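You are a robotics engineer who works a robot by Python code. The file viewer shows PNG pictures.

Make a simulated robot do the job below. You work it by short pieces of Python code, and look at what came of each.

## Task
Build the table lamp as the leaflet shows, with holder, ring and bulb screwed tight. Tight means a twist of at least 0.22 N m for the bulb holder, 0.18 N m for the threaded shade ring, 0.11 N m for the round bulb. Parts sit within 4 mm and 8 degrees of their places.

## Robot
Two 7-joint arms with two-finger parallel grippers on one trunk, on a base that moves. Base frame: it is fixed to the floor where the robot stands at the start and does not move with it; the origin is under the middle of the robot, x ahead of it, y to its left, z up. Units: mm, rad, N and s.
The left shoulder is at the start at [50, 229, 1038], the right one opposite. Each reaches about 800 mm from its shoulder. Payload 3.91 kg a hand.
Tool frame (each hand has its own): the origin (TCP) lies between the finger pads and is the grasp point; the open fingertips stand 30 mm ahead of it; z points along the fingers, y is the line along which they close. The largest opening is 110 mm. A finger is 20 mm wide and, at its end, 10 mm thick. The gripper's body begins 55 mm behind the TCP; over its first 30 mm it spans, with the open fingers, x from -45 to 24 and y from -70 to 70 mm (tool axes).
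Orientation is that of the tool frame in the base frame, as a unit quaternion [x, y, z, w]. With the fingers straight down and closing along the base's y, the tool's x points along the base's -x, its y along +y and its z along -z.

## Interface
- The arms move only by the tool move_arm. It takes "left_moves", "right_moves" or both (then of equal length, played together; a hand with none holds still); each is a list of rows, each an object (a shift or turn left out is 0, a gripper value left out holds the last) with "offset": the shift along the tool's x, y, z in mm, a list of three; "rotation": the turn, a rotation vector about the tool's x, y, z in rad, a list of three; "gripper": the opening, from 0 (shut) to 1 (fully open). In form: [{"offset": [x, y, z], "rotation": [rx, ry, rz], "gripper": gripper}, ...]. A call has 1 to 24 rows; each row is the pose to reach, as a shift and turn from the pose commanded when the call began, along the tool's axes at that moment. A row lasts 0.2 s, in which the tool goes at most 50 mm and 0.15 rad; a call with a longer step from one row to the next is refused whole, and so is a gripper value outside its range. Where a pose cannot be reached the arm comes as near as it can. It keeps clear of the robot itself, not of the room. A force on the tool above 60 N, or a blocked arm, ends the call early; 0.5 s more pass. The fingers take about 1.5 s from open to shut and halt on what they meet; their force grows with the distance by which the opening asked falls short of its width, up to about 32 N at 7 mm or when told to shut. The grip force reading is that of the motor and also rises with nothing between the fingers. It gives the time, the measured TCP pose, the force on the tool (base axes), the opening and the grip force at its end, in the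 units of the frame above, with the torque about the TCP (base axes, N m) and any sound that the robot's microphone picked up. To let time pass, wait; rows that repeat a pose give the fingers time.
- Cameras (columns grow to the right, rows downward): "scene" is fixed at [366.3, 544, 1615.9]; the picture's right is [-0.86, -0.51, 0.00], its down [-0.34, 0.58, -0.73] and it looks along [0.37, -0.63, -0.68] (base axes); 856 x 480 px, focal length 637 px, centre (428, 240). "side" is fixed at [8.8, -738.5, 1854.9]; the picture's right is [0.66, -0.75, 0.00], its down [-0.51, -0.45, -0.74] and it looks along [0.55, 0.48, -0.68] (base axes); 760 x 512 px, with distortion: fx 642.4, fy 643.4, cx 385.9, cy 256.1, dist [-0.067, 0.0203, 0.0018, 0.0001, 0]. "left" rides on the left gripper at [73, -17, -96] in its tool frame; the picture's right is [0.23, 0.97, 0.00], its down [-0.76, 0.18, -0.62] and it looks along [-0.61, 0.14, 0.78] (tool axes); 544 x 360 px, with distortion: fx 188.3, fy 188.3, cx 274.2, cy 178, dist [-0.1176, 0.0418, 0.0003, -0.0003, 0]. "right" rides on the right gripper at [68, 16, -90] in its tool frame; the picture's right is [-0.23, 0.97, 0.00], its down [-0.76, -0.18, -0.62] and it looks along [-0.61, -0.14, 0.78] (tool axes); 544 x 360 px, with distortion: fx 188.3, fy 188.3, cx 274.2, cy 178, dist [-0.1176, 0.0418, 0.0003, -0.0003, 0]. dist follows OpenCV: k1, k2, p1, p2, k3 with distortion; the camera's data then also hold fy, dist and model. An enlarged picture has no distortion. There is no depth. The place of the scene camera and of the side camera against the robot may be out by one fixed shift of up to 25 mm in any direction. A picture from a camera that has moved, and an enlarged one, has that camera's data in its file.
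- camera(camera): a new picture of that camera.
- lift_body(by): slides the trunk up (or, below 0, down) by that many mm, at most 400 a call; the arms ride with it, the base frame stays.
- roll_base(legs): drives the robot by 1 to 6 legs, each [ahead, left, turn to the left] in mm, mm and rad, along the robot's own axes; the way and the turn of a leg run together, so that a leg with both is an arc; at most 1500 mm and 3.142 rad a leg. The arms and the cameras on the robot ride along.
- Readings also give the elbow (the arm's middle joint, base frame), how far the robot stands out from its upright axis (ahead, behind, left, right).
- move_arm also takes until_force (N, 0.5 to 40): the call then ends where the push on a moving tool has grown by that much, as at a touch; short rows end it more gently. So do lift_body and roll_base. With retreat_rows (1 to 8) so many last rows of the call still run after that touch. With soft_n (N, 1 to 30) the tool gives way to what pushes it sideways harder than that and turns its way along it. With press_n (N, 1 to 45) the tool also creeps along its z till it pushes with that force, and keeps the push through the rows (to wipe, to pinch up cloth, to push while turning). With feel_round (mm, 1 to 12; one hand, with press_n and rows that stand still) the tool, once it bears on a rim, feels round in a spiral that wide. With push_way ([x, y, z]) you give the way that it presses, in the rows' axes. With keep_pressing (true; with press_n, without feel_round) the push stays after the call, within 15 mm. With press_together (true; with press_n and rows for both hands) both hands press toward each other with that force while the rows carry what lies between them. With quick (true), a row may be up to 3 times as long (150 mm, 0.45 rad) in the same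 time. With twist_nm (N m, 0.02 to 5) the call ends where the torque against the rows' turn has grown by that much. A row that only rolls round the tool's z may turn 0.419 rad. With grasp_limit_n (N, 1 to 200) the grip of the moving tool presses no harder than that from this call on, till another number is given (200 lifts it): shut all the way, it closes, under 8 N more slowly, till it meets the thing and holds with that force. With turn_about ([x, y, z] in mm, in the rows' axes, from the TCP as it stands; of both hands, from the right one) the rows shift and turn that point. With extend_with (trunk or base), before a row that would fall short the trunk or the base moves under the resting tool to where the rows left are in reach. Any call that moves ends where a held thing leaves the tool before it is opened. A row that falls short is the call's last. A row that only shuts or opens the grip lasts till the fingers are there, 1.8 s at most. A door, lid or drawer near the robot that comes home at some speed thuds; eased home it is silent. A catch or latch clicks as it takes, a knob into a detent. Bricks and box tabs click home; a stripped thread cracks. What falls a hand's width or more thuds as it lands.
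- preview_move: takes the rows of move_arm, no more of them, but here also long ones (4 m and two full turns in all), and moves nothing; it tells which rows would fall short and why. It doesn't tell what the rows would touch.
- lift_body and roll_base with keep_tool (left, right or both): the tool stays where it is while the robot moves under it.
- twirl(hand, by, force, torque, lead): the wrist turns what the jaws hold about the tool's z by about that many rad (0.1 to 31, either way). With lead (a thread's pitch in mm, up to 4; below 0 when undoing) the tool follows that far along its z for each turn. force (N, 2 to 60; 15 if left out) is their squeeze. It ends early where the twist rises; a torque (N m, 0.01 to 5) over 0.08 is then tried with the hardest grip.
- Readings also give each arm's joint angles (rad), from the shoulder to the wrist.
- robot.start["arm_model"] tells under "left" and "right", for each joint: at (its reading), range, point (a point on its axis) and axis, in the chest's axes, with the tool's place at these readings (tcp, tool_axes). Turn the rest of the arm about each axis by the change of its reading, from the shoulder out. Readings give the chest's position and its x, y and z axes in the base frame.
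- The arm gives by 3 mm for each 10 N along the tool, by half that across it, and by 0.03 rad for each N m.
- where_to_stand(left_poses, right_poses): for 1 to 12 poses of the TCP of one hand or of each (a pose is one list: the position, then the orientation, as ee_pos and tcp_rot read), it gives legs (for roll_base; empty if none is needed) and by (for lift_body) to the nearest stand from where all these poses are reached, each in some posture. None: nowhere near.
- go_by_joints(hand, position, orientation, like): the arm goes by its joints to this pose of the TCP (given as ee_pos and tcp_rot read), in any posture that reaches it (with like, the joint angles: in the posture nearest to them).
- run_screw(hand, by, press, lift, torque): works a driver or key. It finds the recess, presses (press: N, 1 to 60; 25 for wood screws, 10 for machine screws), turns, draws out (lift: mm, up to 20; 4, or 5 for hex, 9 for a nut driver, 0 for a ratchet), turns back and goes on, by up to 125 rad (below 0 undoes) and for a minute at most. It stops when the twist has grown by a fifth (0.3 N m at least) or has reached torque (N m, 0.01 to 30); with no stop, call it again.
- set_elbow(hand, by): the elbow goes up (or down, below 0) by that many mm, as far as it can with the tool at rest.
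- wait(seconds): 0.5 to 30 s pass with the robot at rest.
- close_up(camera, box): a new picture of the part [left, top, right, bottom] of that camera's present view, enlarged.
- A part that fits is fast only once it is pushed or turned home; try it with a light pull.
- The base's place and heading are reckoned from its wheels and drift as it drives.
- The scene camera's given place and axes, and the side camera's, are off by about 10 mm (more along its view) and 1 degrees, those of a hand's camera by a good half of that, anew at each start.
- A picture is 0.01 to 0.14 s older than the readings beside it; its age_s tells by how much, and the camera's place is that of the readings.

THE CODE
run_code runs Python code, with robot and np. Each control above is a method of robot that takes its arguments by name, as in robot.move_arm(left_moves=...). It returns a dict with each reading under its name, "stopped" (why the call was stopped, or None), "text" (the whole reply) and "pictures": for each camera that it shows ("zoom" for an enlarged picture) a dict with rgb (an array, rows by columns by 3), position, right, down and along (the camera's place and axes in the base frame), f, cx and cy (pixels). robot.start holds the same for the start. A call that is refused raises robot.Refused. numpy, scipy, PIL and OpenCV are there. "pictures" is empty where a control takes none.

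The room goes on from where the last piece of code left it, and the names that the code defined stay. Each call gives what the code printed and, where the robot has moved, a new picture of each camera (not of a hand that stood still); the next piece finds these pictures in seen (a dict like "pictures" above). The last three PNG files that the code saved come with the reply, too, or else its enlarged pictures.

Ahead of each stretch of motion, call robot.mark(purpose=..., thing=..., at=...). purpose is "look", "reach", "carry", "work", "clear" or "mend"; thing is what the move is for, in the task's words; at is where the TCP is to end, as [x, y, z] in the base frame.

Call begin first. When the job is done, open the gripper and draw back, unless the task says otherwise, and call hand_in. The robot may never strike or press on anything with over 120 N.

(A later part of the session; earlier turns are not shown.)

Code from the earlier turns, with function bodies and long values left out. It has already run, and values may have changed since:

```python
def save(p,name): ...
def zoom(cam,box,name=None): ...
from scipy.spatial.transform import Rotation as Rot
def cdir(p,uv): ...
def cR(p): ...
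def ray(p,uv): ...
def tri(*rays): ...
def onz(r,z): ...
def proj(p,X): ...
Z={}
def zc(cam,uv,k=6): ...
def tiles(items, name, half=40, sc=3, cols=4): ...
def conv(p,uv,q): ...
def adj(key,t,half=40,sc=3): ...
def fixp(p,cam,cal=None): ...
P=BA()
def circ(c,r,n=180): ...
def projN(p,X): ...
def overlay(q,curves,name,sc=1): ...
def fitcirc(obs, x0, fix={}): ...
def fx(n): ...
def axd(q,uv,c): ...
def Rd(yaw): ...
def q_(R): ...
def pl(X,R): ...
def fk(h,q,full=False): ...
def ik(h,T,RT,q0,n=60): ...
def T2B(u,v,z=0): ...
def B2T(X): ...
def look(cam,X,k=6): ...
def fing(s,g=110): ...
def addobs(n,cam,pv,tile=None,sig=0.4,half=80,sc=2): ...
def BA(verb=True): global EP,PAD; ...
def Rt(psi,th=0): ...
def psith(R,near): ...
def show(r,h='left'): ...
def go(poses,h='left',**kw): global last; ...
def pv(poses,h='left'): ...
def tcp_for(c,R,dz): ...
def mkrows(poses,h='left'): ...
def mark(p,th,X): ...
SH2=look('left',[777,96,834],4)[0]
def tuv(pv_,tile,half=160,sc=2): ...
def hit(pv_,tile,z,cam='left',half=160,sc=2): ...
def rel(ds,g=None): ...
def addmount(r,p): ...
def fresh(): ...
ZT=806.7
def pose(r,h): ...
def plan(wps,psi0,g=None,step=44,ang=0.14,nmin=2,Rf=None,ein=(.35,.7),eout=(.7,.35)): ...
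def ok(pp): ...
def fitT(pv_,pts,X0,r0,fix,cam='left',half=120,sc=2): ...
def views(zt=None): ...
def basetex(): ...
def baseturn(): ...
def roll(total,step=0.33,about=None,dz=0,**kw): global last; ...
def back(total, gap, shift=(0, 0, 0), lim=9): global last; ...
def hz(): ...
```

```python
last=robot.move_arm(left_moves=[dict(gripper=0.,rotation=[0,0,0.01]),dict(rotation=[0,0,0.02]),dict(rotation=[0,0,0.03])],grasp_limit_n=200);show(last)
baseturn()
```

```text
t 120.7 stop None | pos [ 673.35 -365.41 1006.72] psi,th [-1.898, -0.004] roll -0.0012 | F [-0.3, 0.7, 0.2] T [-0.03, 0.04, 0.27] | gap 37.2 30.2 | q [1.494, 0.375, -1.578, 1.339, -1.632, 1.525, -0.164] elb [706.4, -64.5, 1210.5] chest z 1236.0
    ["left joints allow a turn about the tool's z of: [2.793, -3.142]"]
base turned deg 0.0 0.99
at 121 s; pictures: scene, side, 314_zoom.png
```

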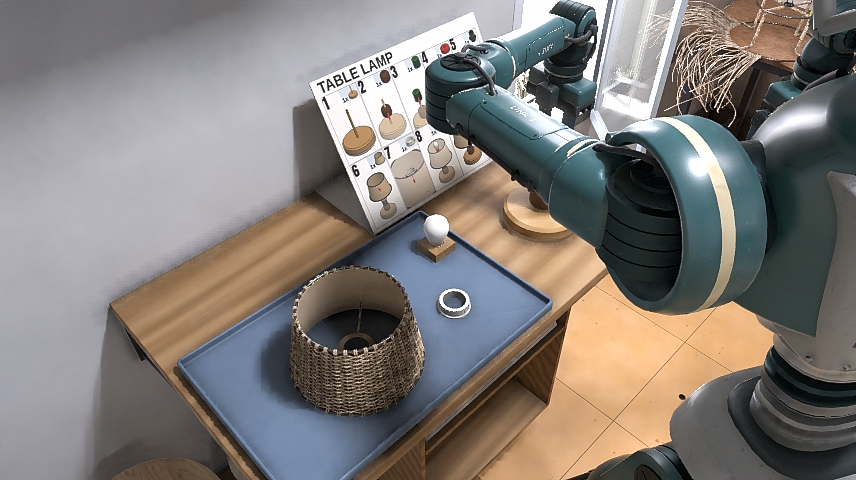

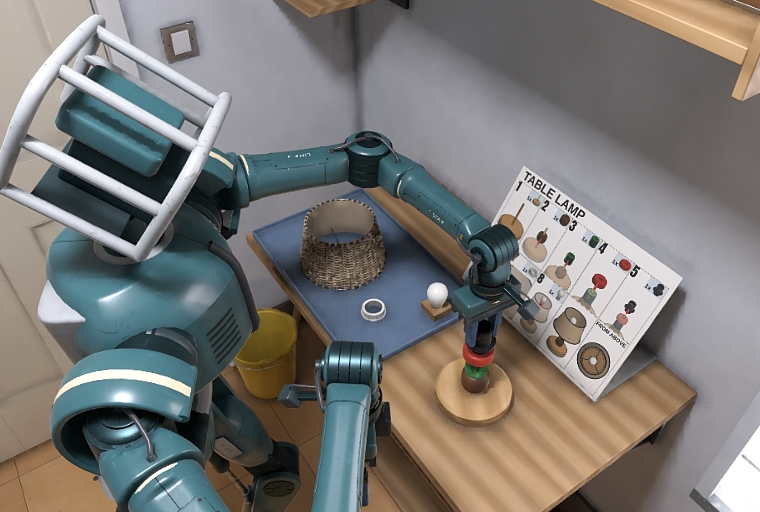

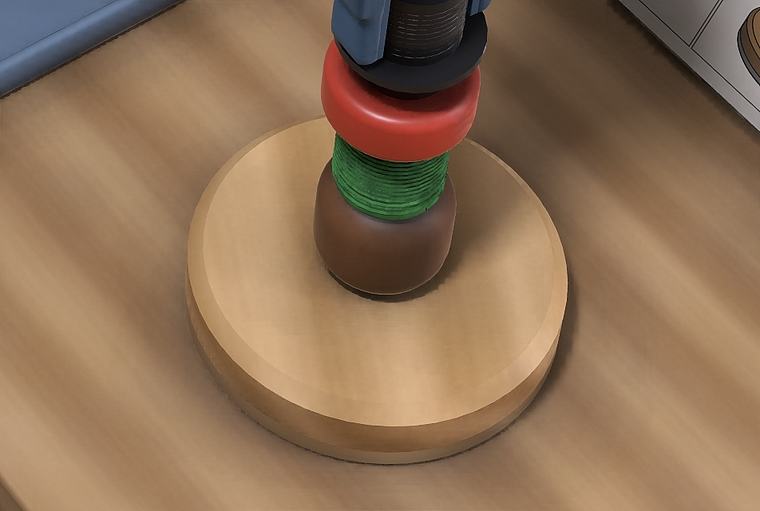

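```python
last=robot.move_arm(left_moves=[dict(rotation=[0,0,0.006]),dict(rotation=[0,0,0.012])]);show(last)
baseturn()
F={k:fixp(v,{'s':'scene','d':'side','l':'left','r':'right'}[k[0].lower()]) for k,v in Z.items()}
print('shade top (wire middle)',fitcirc([(F['sB'],[(418,35),(245,160),(402,275),(561,140),(299,69),(528,72),(296,254),(506,242)]),(F['dB'],[(375,85),(232,180),(388,275),(531,180),(302,264),(480,249),(470,102),(283,109)])],[780,90,930,78]))
print('shade bottom outer',fitcirc([(F['sB'],[(420,457),(350,449),(520,424),(600,330),(245,368)]),(F['dB'],[(388,468),(290,450),(490,445),(565,385),(218,385)])],[780,90,812,100]))
q2=fixp(SH2,'left')
print('spider outer',fitcirc([(F['sB'],[(420,220),(366,262),(470,250),(385,231),(452,228)]),(q2,[(205,189),(330,189),(267,126),(267,252)])],[778,98,830,30]))
print('spider inner',fitcirc([(F['sB'],[(420,233),(381,262),(456,256),(395,241),(443,239)]),(q2,[(223,190),(311,190),(267,146),(267,233)])],[778,98,830,20]))
print('inner top',fitcirc([(q2,[(56,215),(100,97),(200,18),(450,62),(512,200)])],[778,98,929,77],{2:929}))
for u in [(190,28),(465,204),(161,347)]:
    X=onz(ray(q2,u),833);print('spoke',np.arctan2(X[1]-99,X[0]-777))
```

```text
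t 121.3 stop None | pos [ 672.25 -363.96 1006.5 ] psi,th [-1.905, -0.005] roll -0.0001 | F [-0.5, -0.6, -0.3] T [0.03, 0.29, 0.44] | gap 36.9 30.7 | q [1.494, 0.375, -1.578, 1.339, -1.632, 1.524, -0.173] elb [706.4, -64.5, 1210.5] chest z 1236.0
    ["left joints allow a turn about the tool's z of: [2.793, -3.142]"]
base turned deg 0.0 0.99
shade top (wire middle) (array([776.57,  99.74, 928.85,  80.59]), np.float64(1.66))
shade bottom outer (array([777.85,  99.7 , 808.62, 103.96]), np.float64(1.2))
spider outer (array([776.82,  99.65, 834.32,  28.77]), np.float64(0.41))
spider inner (array([776.96,  99.51, 833.26,  20.3 ]), np.float64(0.47))
inner top (array([776.91, 100.39, 929.  ,  77.33]), np.float64(0.25))
spoke -1.0112375759505126
spoke -3.121844136852141
spoke 1.0826084963933307
at 121 s; pictures: scene, side, 319_zoom.png
```

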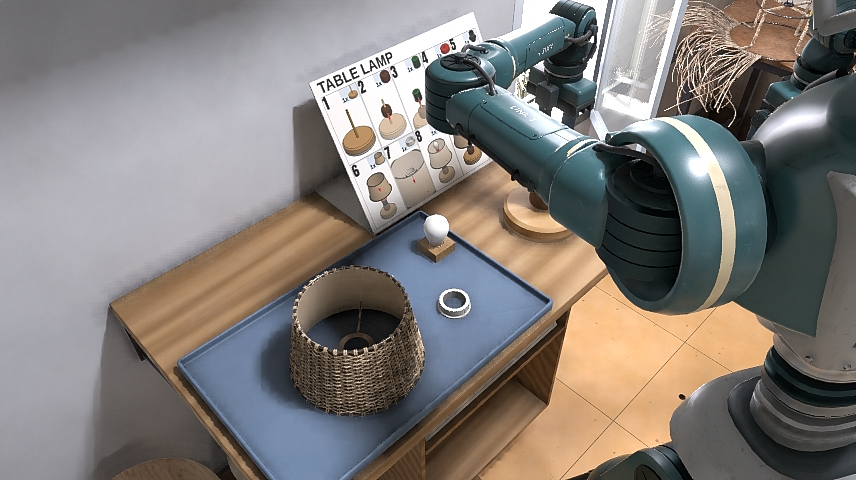

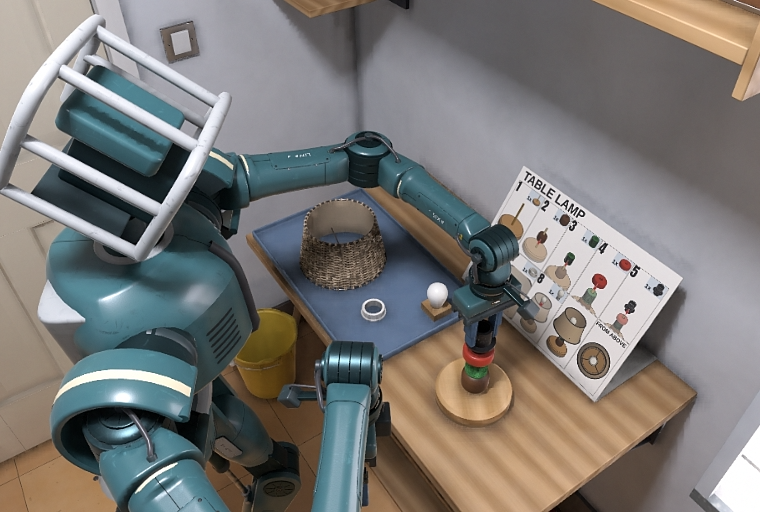

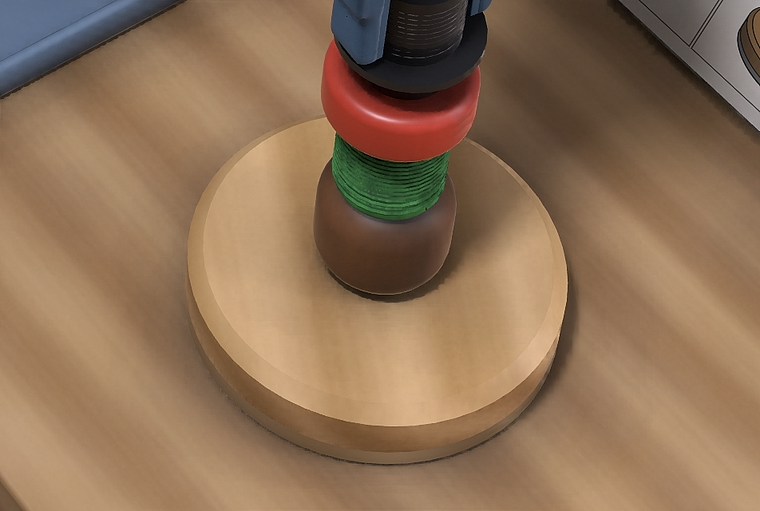

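```python
SC=np.array([777.0,99.8,0]);psS=-1.9;aS=0.176
def Rs(psi,a): return Rt(psi)@Rot.from_rotvec([-a,0,0]).as_matrix()
nS=Rt(psS)[:,1];gS=SC+nS*80.4+[0,0,922];zS=Rs(psS,aS)[:,2]
mark('clear','bulb holder',P['rodtop']+[0,0,90])
last=robot.move_arm(left_moves=[dict(gripper=50/110)]);show(last)
t,R=pose(last,'left')
pp=plan([(t+[0,0,42],psS,0),(t+[18,90,55],psS,0.04),(gS-110*zS+[0,-40,0],psS,aS*.95),(gS-52*zS,psS,aS)],psS,step=46,Rf=Rs)
pp=[(a,b,50 if i<4 else 34) for i,(a,b,c) in enumerate(pp)]
if ok(pp):
    mark('reach','shade',gS);r=go(pp);print(gS-52*zS,last['left_ee_pos'])
    cs=[circ(SC+[0,0,929],80.5,240),circ(SC+[0,0,834],28.7,90),circ(SC+[0,0,834],20.3,60)]
    overlay(fixp(look('left',SC+nS*30+[0,0,880],2)[0],'left'),cs,'a.png',2)
    hz()
```

```text
t 121.9 stop None | pos [ 674.09 -364.27 1007.29] psi,th [-1.918, -0.005] roll 0.0004 | F [0.9, 0.2, 0.3] T [-0.01, -0.02, -0.04] | gap 50.0 0.1 | q [1.496, 0.375, -1.578, 1.339, -1.632, 1.524, -0.187] elb [704.6, -65.1, 1214.2] chest z 1236.0
    ['left_mean force: [0.17, -0.2, -0.05]', 'right_mean force: [-0.42, -0.26, 0.1]', "left joints allow a turn about the tool's z of: [2.793, -3.142]"]
15 every row is in reach
t 125.4 stop None | pos [710.98 122.48 972.  ] psi,th [-1.904, 0.004] roll 0.1754 | F [0.2, 0.2, -0.1] T [0.02, -0.01, 0.01] | gap 34.0 0.1 | q [1.382, 1.909, -1.703, 2.133, -1.574, 1.412, -0.925] elb [572.6, 342.0, 1247.3] chest z 1235.9
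    ["left joints allow a turn about the tool's z of: [2.094, -3.84]"]
[709.53 122.85 973.2 ] [711.0, 121.3, 972.3]
at 125 s; pictures: scene, left, side, a.png, b.png
```

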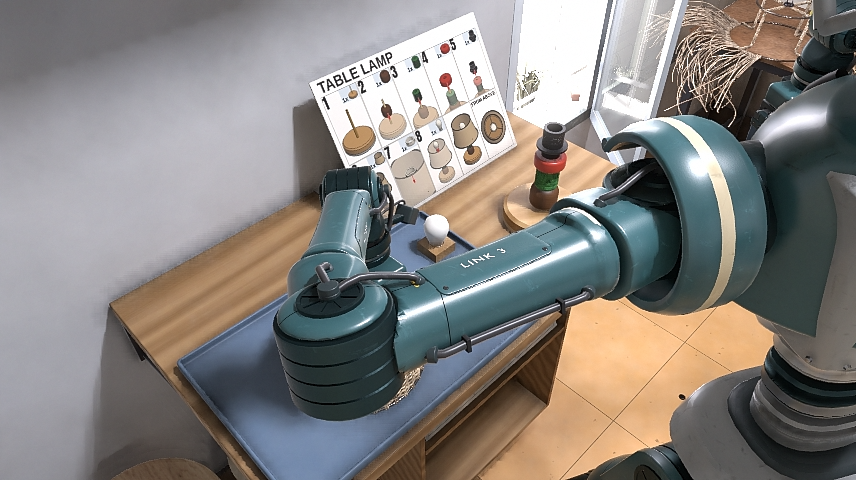

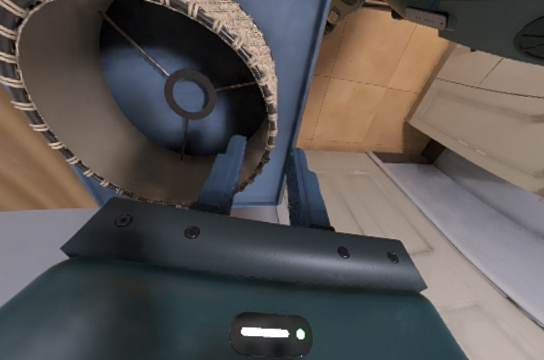

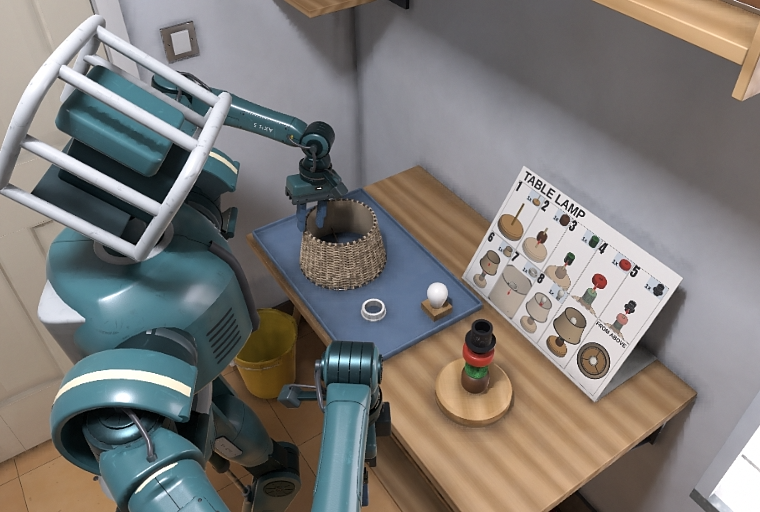

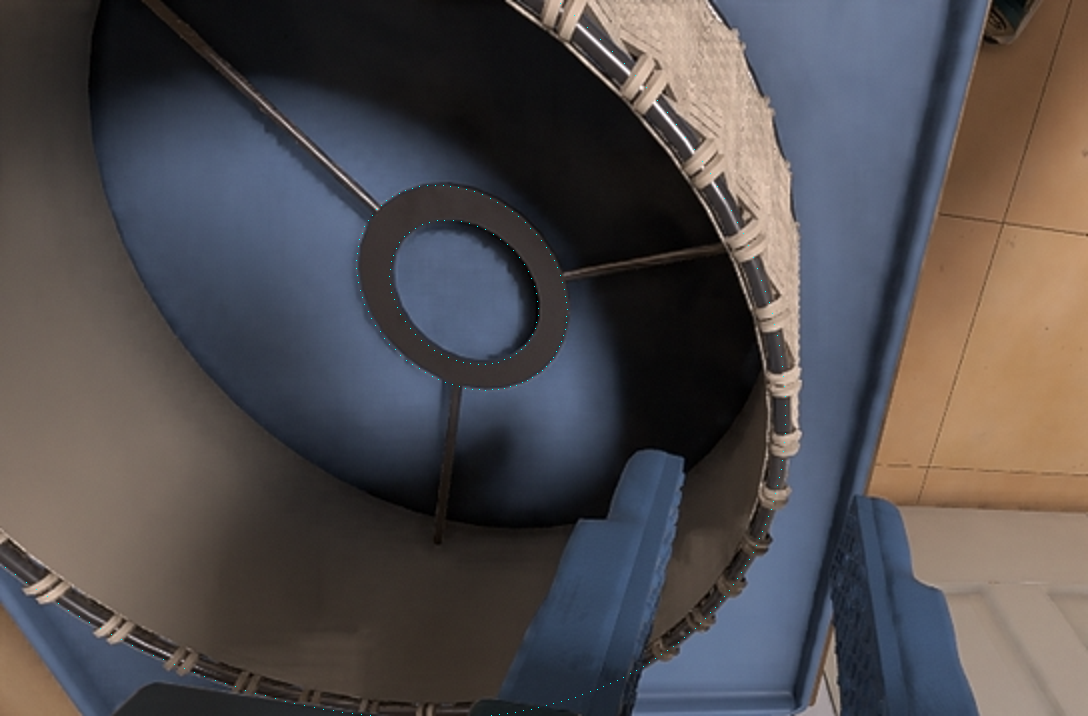

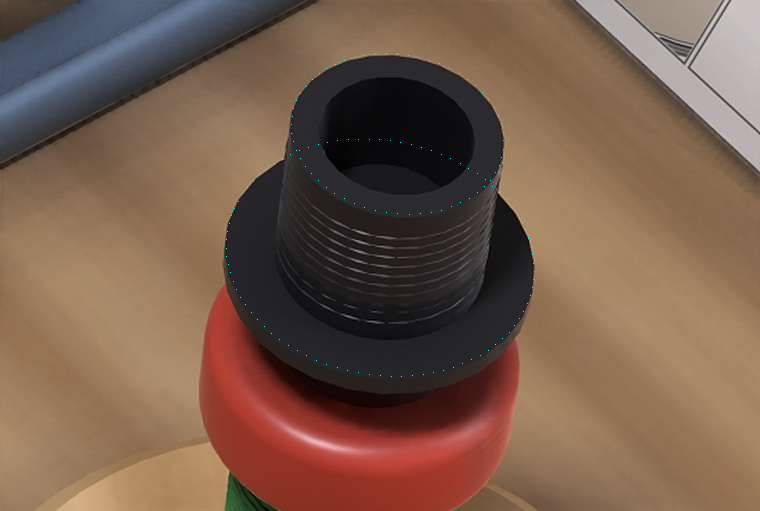

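```python
HP=np.r_[P['rodtop'][:2],1007.6]
HV={c:look(c,HP) for c in('scene','side')}
tiles([(n,*v) for n,v in HV.items()],'b.png',half=80,sc=3,cols=2)
r=go(plan([(gS,psS,aS)],psS,step=22,ein=(.7,),eout=(.4,),Rf=Rs)+[(gS,Rs(psS,aS),0)]);print(gS,last['left_ee_pos'])
GS=pose(last,'left');GSp=look('left',SC+nS*30+[0,0,880],2)[0]
overlay(fixp(GSp,'left'),cs,'a.png',2)
overlay(fixp(look('side',SC+[0,0,880],4)[0],'side'),cs+[circ(SC+[0,0,808.6],104,200)],'c.png')
```

```text
t 127.5 stop None | pos [699.76 125.92 922.61] psi,th [-1.9, -0.001] roll 0.178 | F [-0.7, -0.3, -0.5] T [0.02, 0.09, 0.03] | gap 5.7 31.8 | q [1.302, 1.862, -1.822, 2.107, -1.653, 1.234, -0.899] elb [586.0, 336.0, 1251.5] chest z 1235.9
    ["left joints allow a turn about the tool's z of: [2.094, -3.84]"]
[700.92 125.79 922.  ] [700.1, 125.8, 922.0]
at 128 s; pictures: scene, left, side, b.png, a.png, c.png
```

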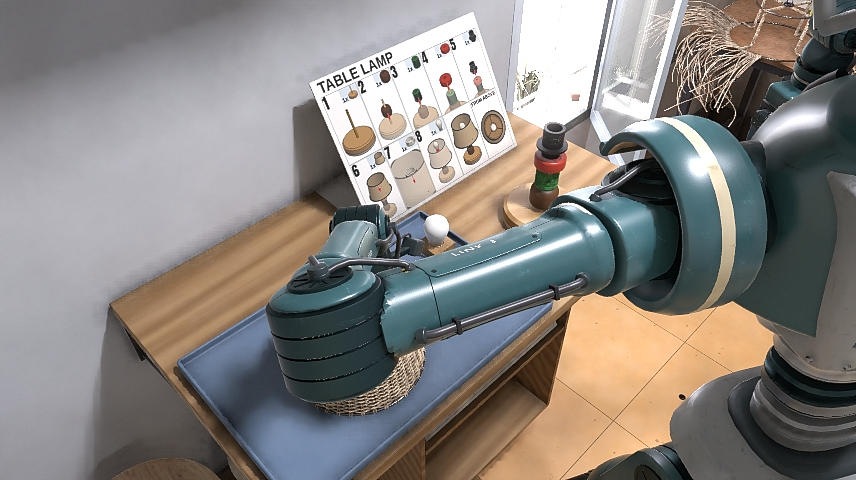

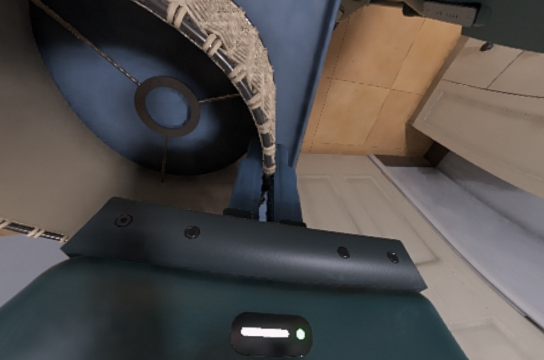

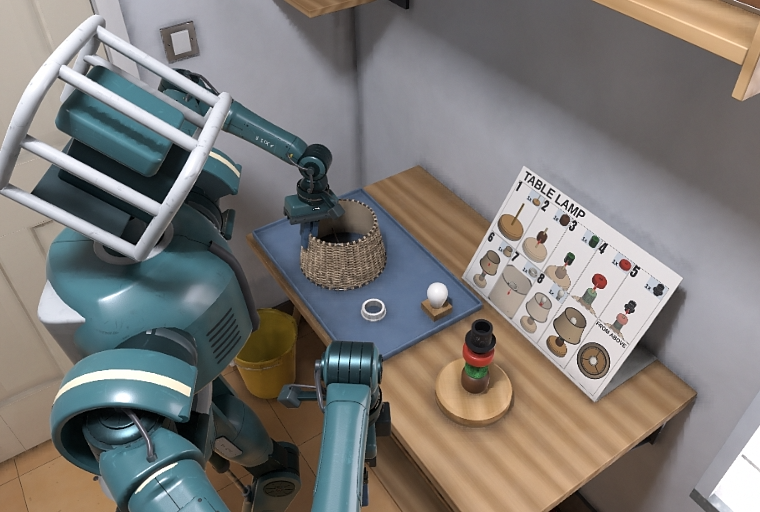

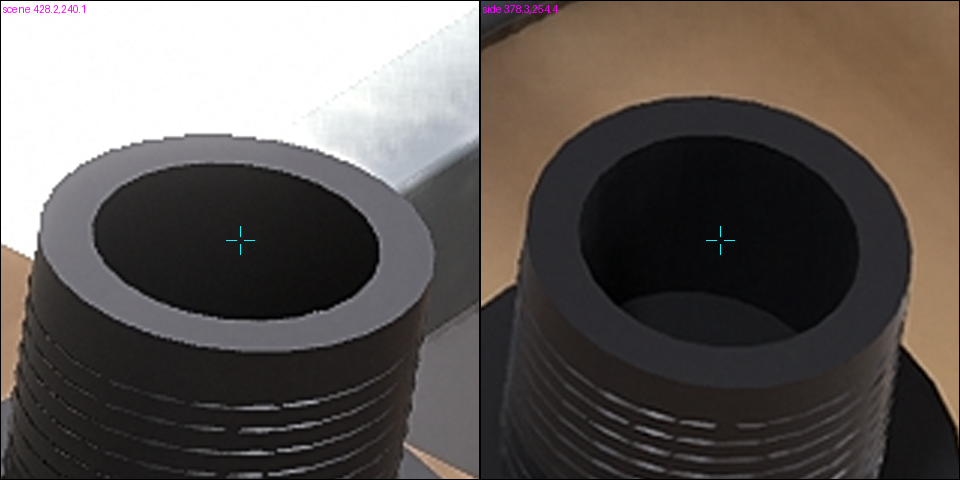

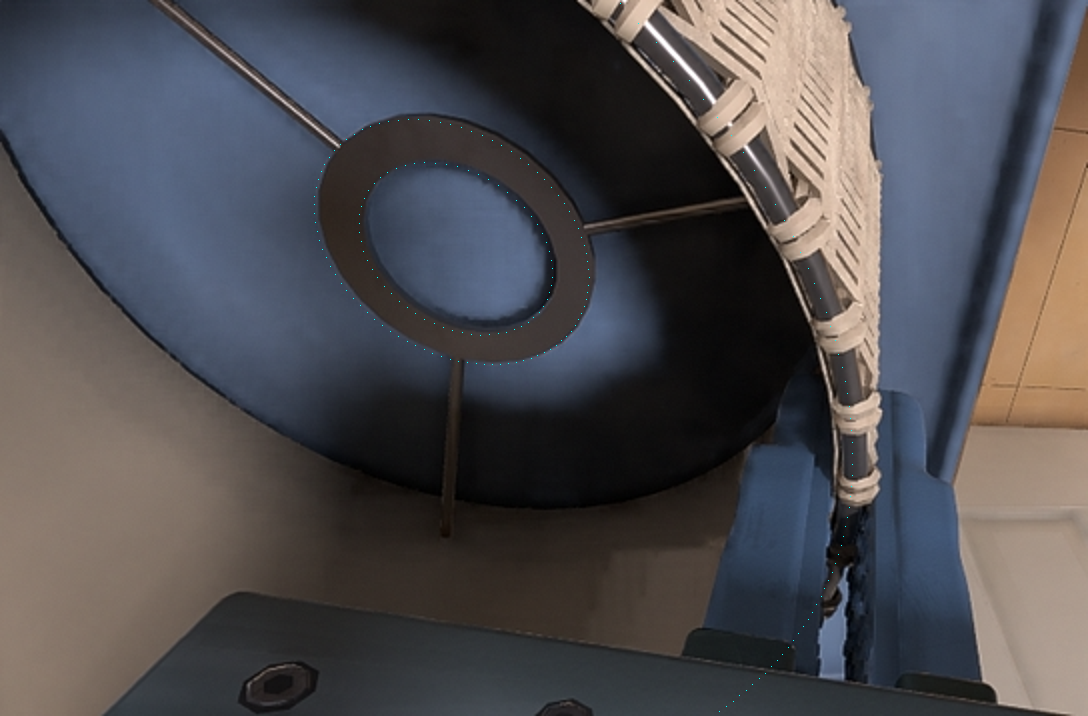

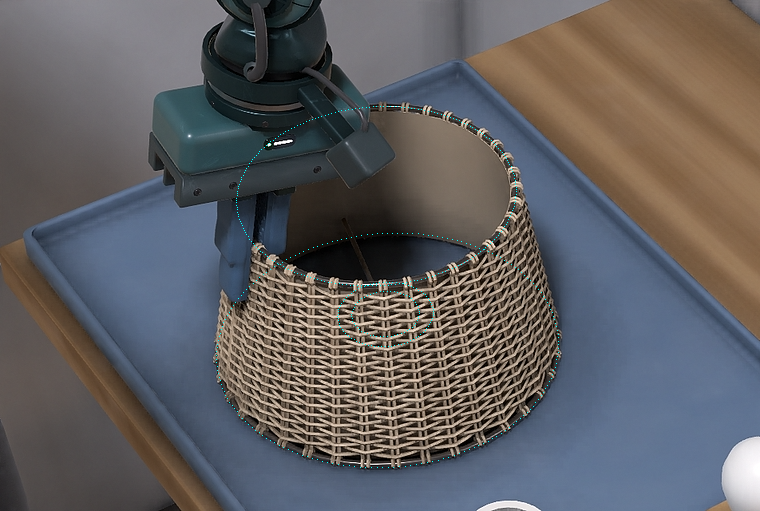

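```python
HP,e=tri(ray(fixp(HV['scene'][0],'scene'),tuv(HV['scene'],(236.5,241.5),80,3)),ray(fixp(HV['side'][0],'side'),tuv(HV['side'],(239.5,241.5),80,3)));print(HP,e)
t,R=pose(last,'left');HS=R.T@(SC+[-0.5,-0.5,834]-t)
tg=HP+[0,0,24]-R@HS
pp=plan([(t+[0,0,95],psS,aS),(t+[-5,-130,205],psS,aS),(tg+[30,110,40],psS,aS),(tg+[2,8,26],psS,aS),(tg,psS,aS)],psS,step=36,Rf=Rs,ein=(.25,.5,.8),eout=(.7,.35))
if ok(pp):
    mark('carry','shade',tg-[0,0,55]);r=go(pp);print(tg,last['left_ee_pos'])
    def shadeviews():
        t,R=pose(last,'left');c=t+R@HS;print('spider',c,'holder',HP)
        cs=[circ(c+[0,0,95],80.5,240),circ(c,28.7,90),circ(c,20.3,60)]
        q=fixp(look('left',c+nS*30+[0,0,46],2)[0],'left');overlay(q,cs+[circ(HP,18.8,120),circ(HP,13.7,120)],'a.png',2)
        qs=fixp(look('side',c+[0,0,40],3)[0],'side');overlay(qs,cs+[circ(c-[0,0,25.4],104,200)],'c.png');return q,qs
    q,qs=shadeviews()
```

```text
[ 673.85 -365.48 1007.24] [0.1, 0.1]
21 every row is in reach
t 132.3 stop None | pos [ 596.8  -338.96 1119.1 ] psi,th [-1.9, -0.002] roll 0.1748 | F [-0.4, 0.2, -3.1] T [0.06, 0.18, 0.0] | gap 5.6 32.4 | q [1.677, 0.391, -1.496, 1.503, -1.302, 1.693, 0.009] elb [702.4, -63.4, 1267.5] chest z 1234.7
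    ["left joints allow a turn about the tool's z of: [2.967, -3.491]"]
[ 597.12 -338.86 1119.86] [597.3, -339.0, 1119.2]
spider [ 673.83 -365.59 1030.75] holder [ 673.85 -365.48 1007.24]
at 132 s; pictures: scene, left, side, a.png, c.png
```

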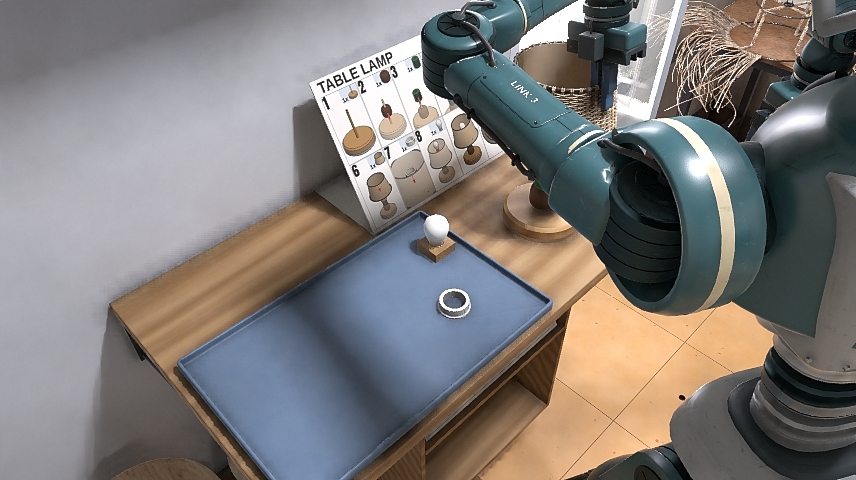

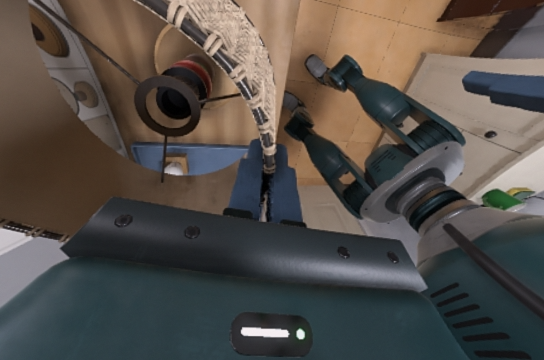

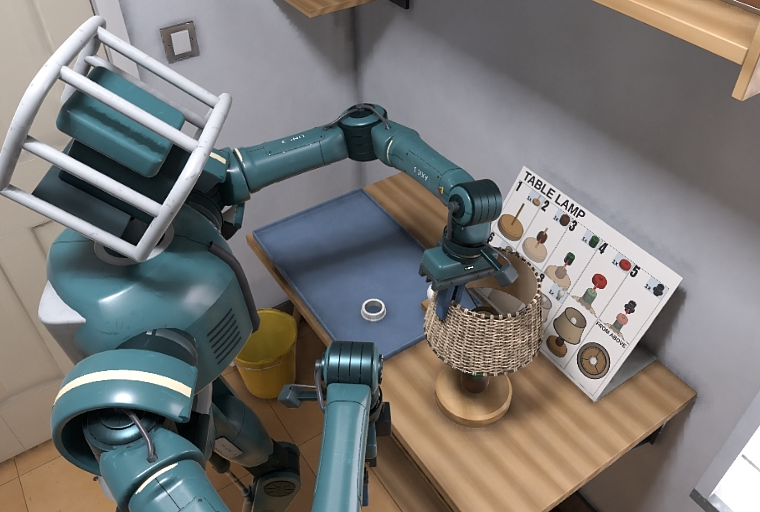

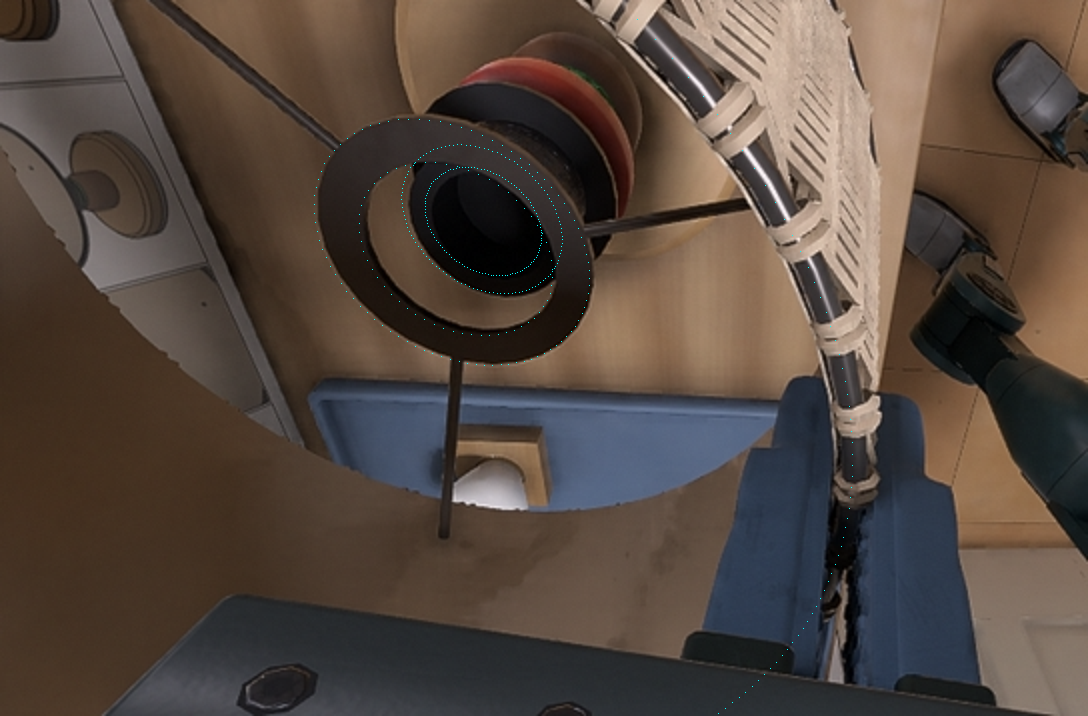

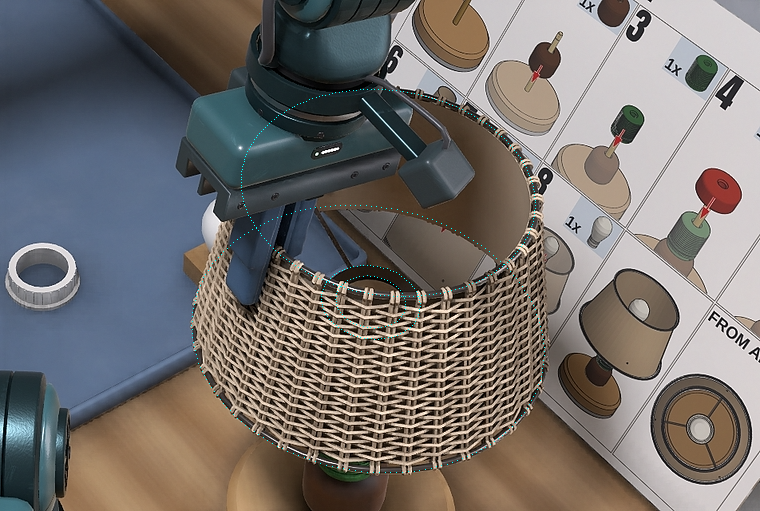

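```python
t,R=pose(last,'left');c=t+R@HS
p=look('left',c-[0,0,10],4.5)[0];q=fixp(p,'left')
def bright(q,g=0.55):
    w=dict(q);w['rgb']=(255*(q['rgb']/255.)**g).astype(np.uint8);return w
overlay(bright(q),[circ(c,28.7,90),circ(c,20.3,60),circ(HP,18.8,60),circ(HP,13.7,60),circ(HP-[0,0,34],27.8,90)],'a.png',2)
```

```text
at 132 s; pictures: a.png
```

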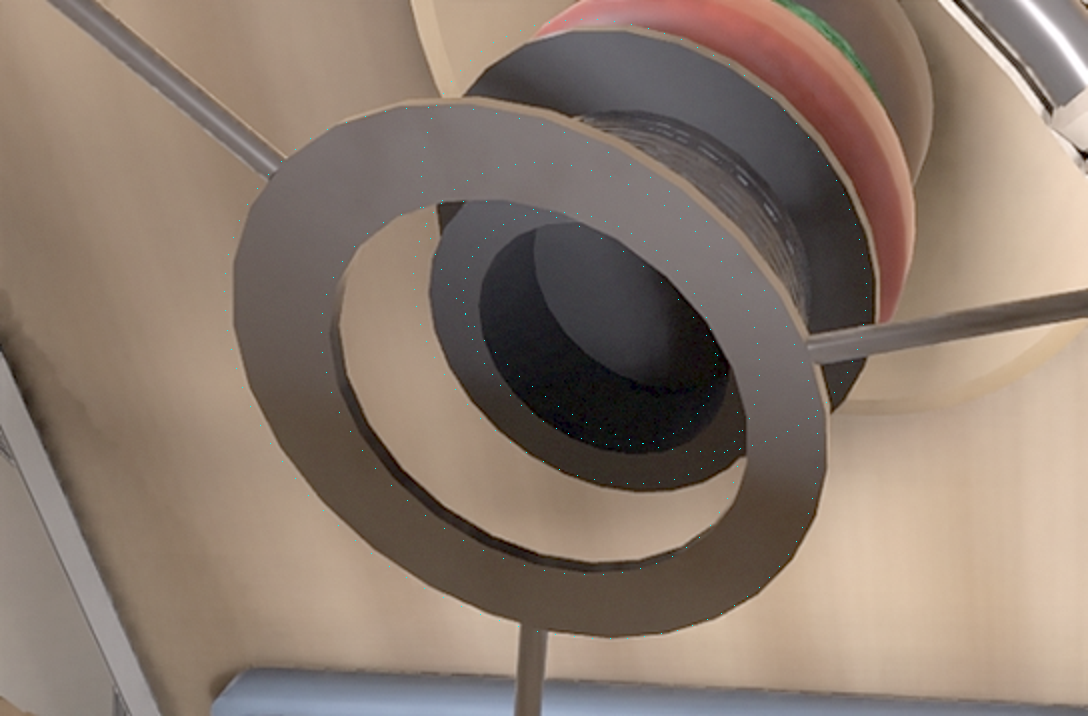

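```python
u2=lambda L:[(np.array(u)+.5)/2-.5 for u in L]
a,e1=fitcirc([(q,u2([(331,325),(748,440),(485,199),(596,573),(400,490),(650,262)]))],np.r_[c,20],{2:c[2]})
b,e2=fitcirc([(q,u2([(479,305),(638,453),(730,372),(560,222),(540,410)]))],np.r_[HP,13.7],{2:HP[2]});print(a,e1,b,e2)
d=np.r_[(b-a)[:2]*0.85,0];print(d)
r=go(rel([d+[0,0,-z] for z in (6,16,22,28,40,50,53,55,57,59)]),until_force=3)
print(last['left_ee_pos']);q,qs=shadeviews()
```

```text
[ 672.97 -365.54 1030.75   20.41] 0.3 [ 672.33 -364.35 1007.24   13.65] 0.37
[-0.55  1.02  0.  ]
t 135.7 stop stopped in row 10 (left hand): the force on the tool changed by as much as was asked; the commanded pose now lies on the row's line, as far along as the tool got | pos [ 596.09 -337.6  1065.25] psi,th [-1.902, -0.002] roll 0.175 | F [0.3, 0.3, -1.6] T [0.08, 0.14, -0.01] | gap 5.6 31.9 | q [1.588, 0.405, -1.543, 1.538, -1.381, 1.606, 0.005] elb [703.9, -57.7, 1241.3] chest z 1234.6
    ["left joints allow a turn about the tool's z of: [2.967, -3.491]", "stopped in row 10 (left hand): the force on the tool changed by as much as was asked; the commanded pose now lies on the row's line, as far along as the tool got"]
[597.0, -338.6, 1064.4]
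spider [ 673.04 -364.41  976.88] holder [ 673.85 -365.48 1007.24]
at 136 s; pictures: scene, left, side, a.png, c.png
```

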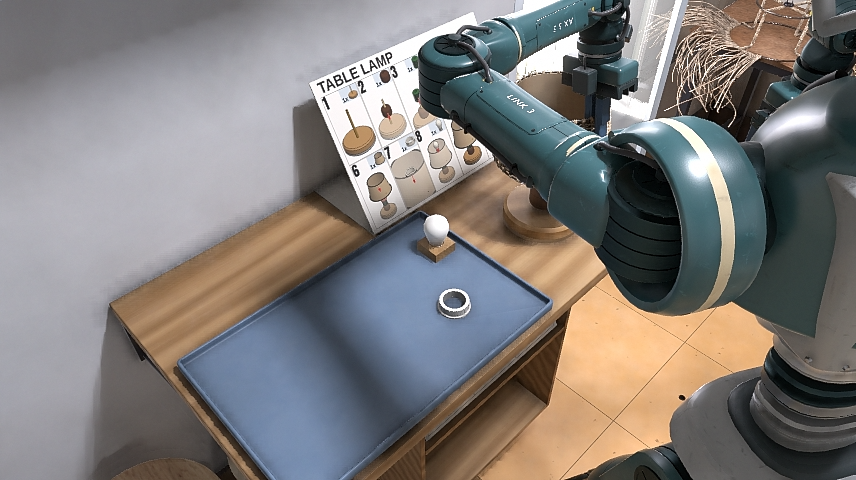

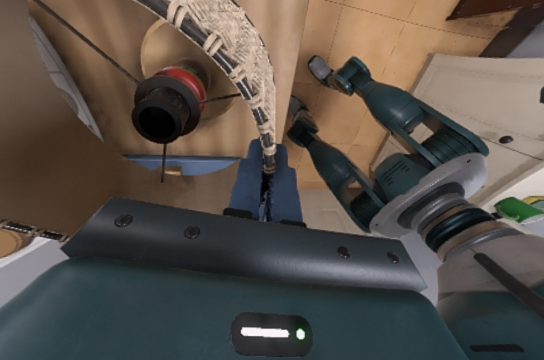

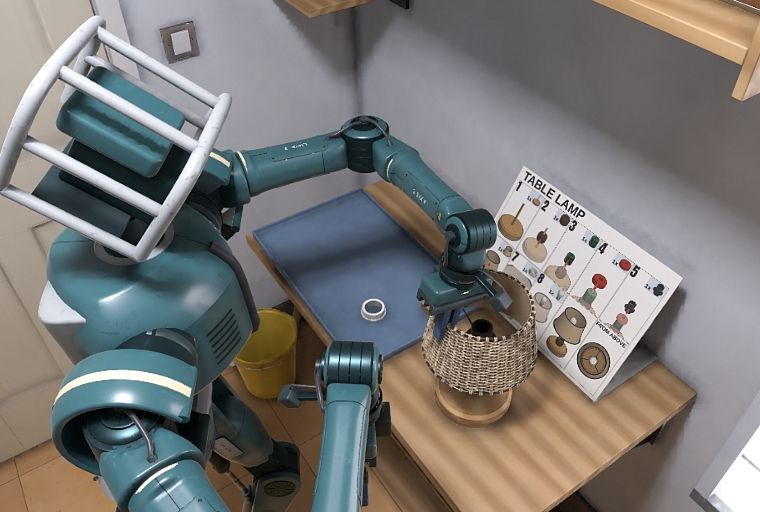

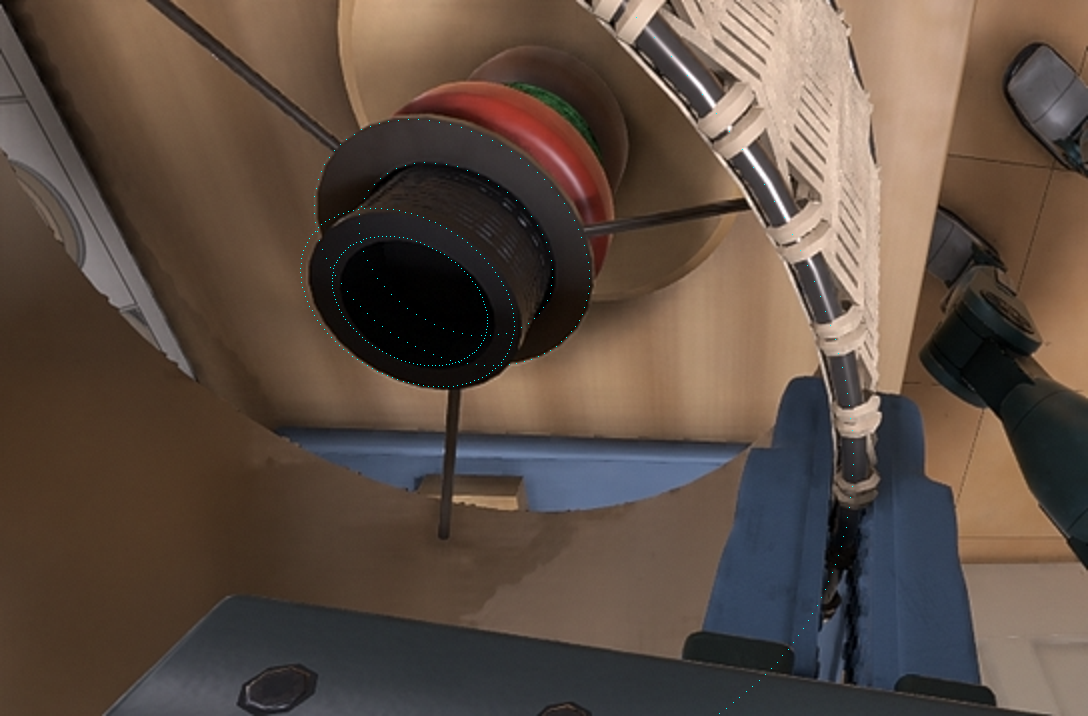

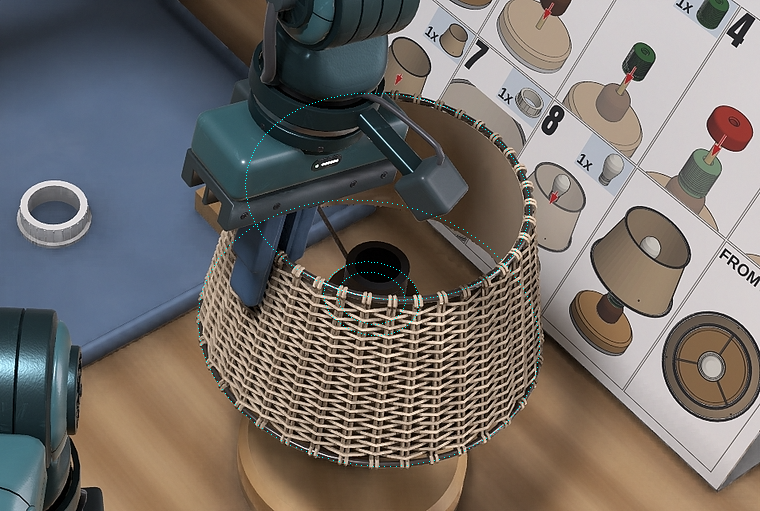

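```python
t,R=pose(last,'left');qf=fixp(last['_cam'],'left')
for u in [(112,197),(400,237)]:
    o,d=ray(qf,u);o=R.T@(o-t);d=R.T@d;print('rail corner',o+d*(-55-o[2])/d[2])
mark('clear','shade',t-60*R[:,2])
last=robot.move_arm(left_moves=[dict(gripper=26/110)]);show(last)
t,R=pose(last,'left');psN=-0.3;gN=np.r_[P['ring'][:2],ZT+35.5]
def psith(R,near):
    psi=np.arctan2(R[0,1],-R[1,1]);psi+=2*np.pi*round((near-psi)/(2*np.pi));return psi,(np.arcsin(R[2,1]) if MODE=='s' else np.arcsin(R[2,0]))
MODE='s'
pp=plan([(t-58*R[:,2],psS,aS),(t+[40,100,62],psS+.4,0.1),(np.r_[gN[0]-6,gN[1]-25,1040],psN-.55,0.02),(gN+[0,0,110],psN-.1,0),(gN+[0,0,40],psN,0)],psS,step=46,Rf=Rs)
MODE='t'
pp=[(a,b,26 if i<4 else 66) for i,(a,b,c) in enumerate(pp)]
for X,Q,g in pp: print(X,round(np.linalg.norm((X-HP)[:2])),g)
if ok(pp):
    mark('reach','shade ring',gN);r=go(pp);print(gN,last['left_ee_pos'])
    NEW={'ring':look('left',P['ring'],3.5)};NEW['h']=look('side',HP)
    tiles([(n,*v) for n,v in NEW.items()],'a.png',half=120,sc=2,cols=2)
    c=HP-[0,0,31.2];overlay(fixp(look('side',c+[0,0,40],3)[0],'side'),[circ(c+[0,0,95],80.5,240),circ(c-[0,0,25.4],104,200)],'c.png')
```

```text
rail corner [ 23.13 -54.54 -55.  ]
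rail corner [ 25.47  51.86 -55.  ]
t 136.5 stop None | pos [ 597.09 -339.6  1064.29] psi,th [-1.902, -0.0] roll 0.1761 | F [0.4, 0.7, -0.6] T [0.0, 0.01, 0.0] | gap 25.3 0.0 | q [1.588, 0.403, -1.543, 1.532, -1.381, 1.606, 0.002] elb [706.1, -61.6, 1241.7] chest z 1234.7
    ['left_mean force: [-0.08, -0.17, -0.7]', 'right_mean force: [-0.06, 0.13, -0.13]', "left joints allow a turn about the tool's z of: [2.967, -3.491]"]
[ 598.87 -341.23 1079.67] 79 26
[ 603.1  -342.78 1110.47] 74 26
[ 617.36 -317.92 1124.55] 74 26
[ 625.68 -283.03 1125.76] 95 26
[ 634.17 -249.04 1126.25] 123 66
[ 645.88 -215.69 1123.16] 152 66
[ 660.42 -180.18 1109.98] 186 66
[ 675.16 -146.06 1089.8 ] 219 66
[ 687.53 -117.28 1066.21] 249 66
[ 694.92  -97.89 1042.8 ] 268 66
[ 697.66  -87.16 1021.93] 279 66
[ 699.7   -78.62 1000.23] 288 66
[701.11 -72.46 972.02] 294 66
[701.37 -71.29 928.91] 295 66
[701.37 -71.29 897.77] 295 66
[701.37 -71.29 882.2 ] 295 66
16 every row is in reach
t 140.1 stop None | pos [701.8  -71.11 882.58] psi,th [-0.303, 0.004] roll 0.0033 | F [-0.3, 0.5, -0.5] T [0.0, 0.01, 0.0] | gap 65.5 0.1 | q [1.299, 1.262, -1.833, 2.054, -1.911, 1.154, 1.344] elb [700.4, 204.0, 1201.4] chest z 1233.5
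    ["left joints allow a turn about the tool's z of: [4.363, -1.571]"]
[701.37 -71.29 842.2 ] [701.5, -69.7, 881.5]
at 140 s; pictures: scene, left, side, a.png, c.png
```

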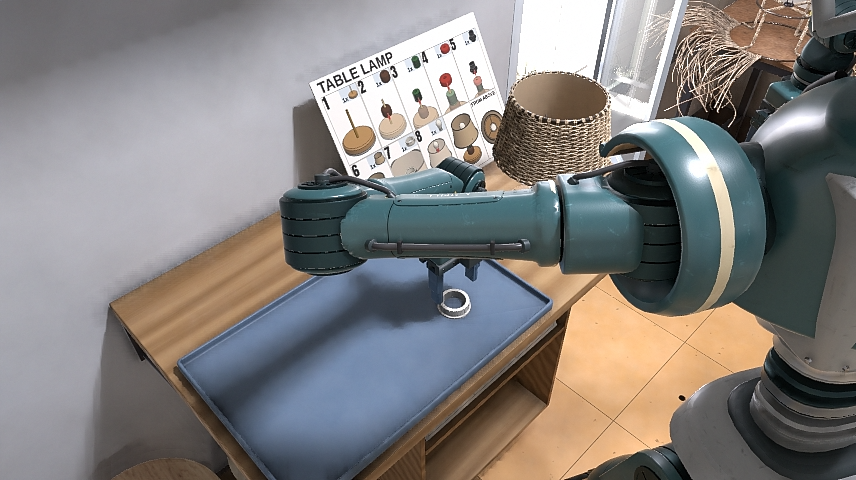

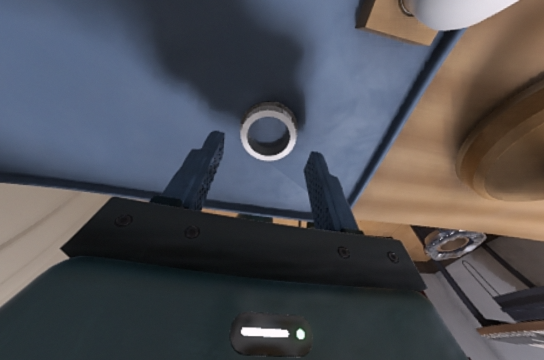

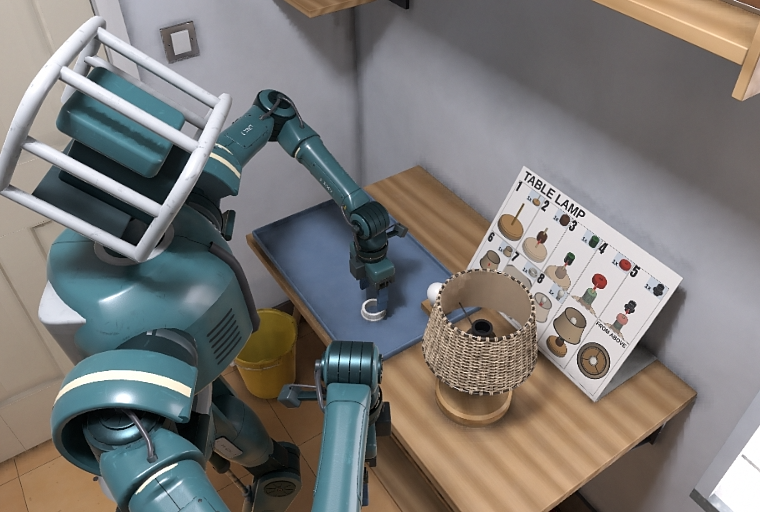

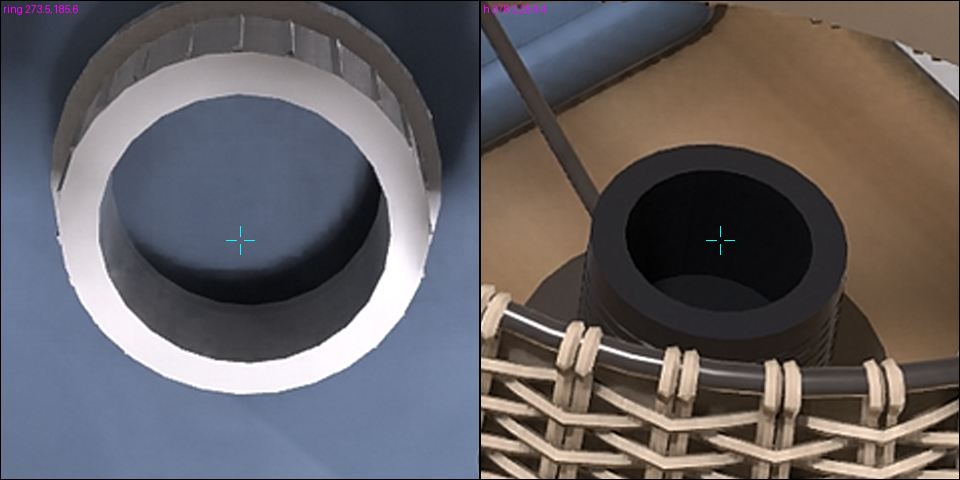

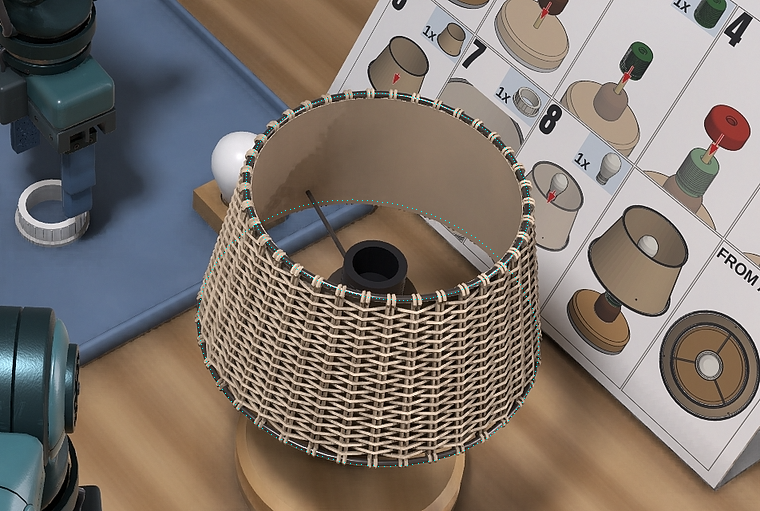

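```python
c,e=fitT(NEW['ring'],[(98,226),(391,230),(240,94),(247,362)],P['ring'],19,{2:P['ring'][2]});print(c,e,P['ring'])
gN=np.r_[(0.8*c[:2]+0.2*P['ring'][:2]),ZT+35.3]
r=go(plan([(gN,psN,0)],psN,step=20,ein=(.7,),eout=(.4,))+[(gN,Rt(psN),0)]);print(gN,last['left_ee_pos'])
NEW={'top':look('left',P['ring'],3),'sc':look('scene',P['ring']),'sd':look('side',P['ring'])}
tiles([(n,*v) for n,v in NEW.items()],'c.png',half=120,sc=2,cols=3)
```

```text
[701.68 -71.95 824.29  19.55] 0.08 [701.37 -71.29 824.29]
t 142.1 stop None | pos [699.74 -71.43 841.56] psi,th [-0.293, -0.001] roll -0.0026 | F [-0.4, 0.5, 0.4] T [-0.04, -0.04, 0.0] | gap 47.5 31.7 | q [1.211, 1.197, -1.855, 1.965, -1.969, 1.07, 1.368] elb [706.3, 188.0, 1184.2] chest z 1233.5
    ["left joints allow a turn about the tool's z of: [4.363, -1.571]"]
[701.61 -71.82 842.  ] [700.7, -71.1, 840.4]
at 142 s; pictures: scene, left, side, c.png
```

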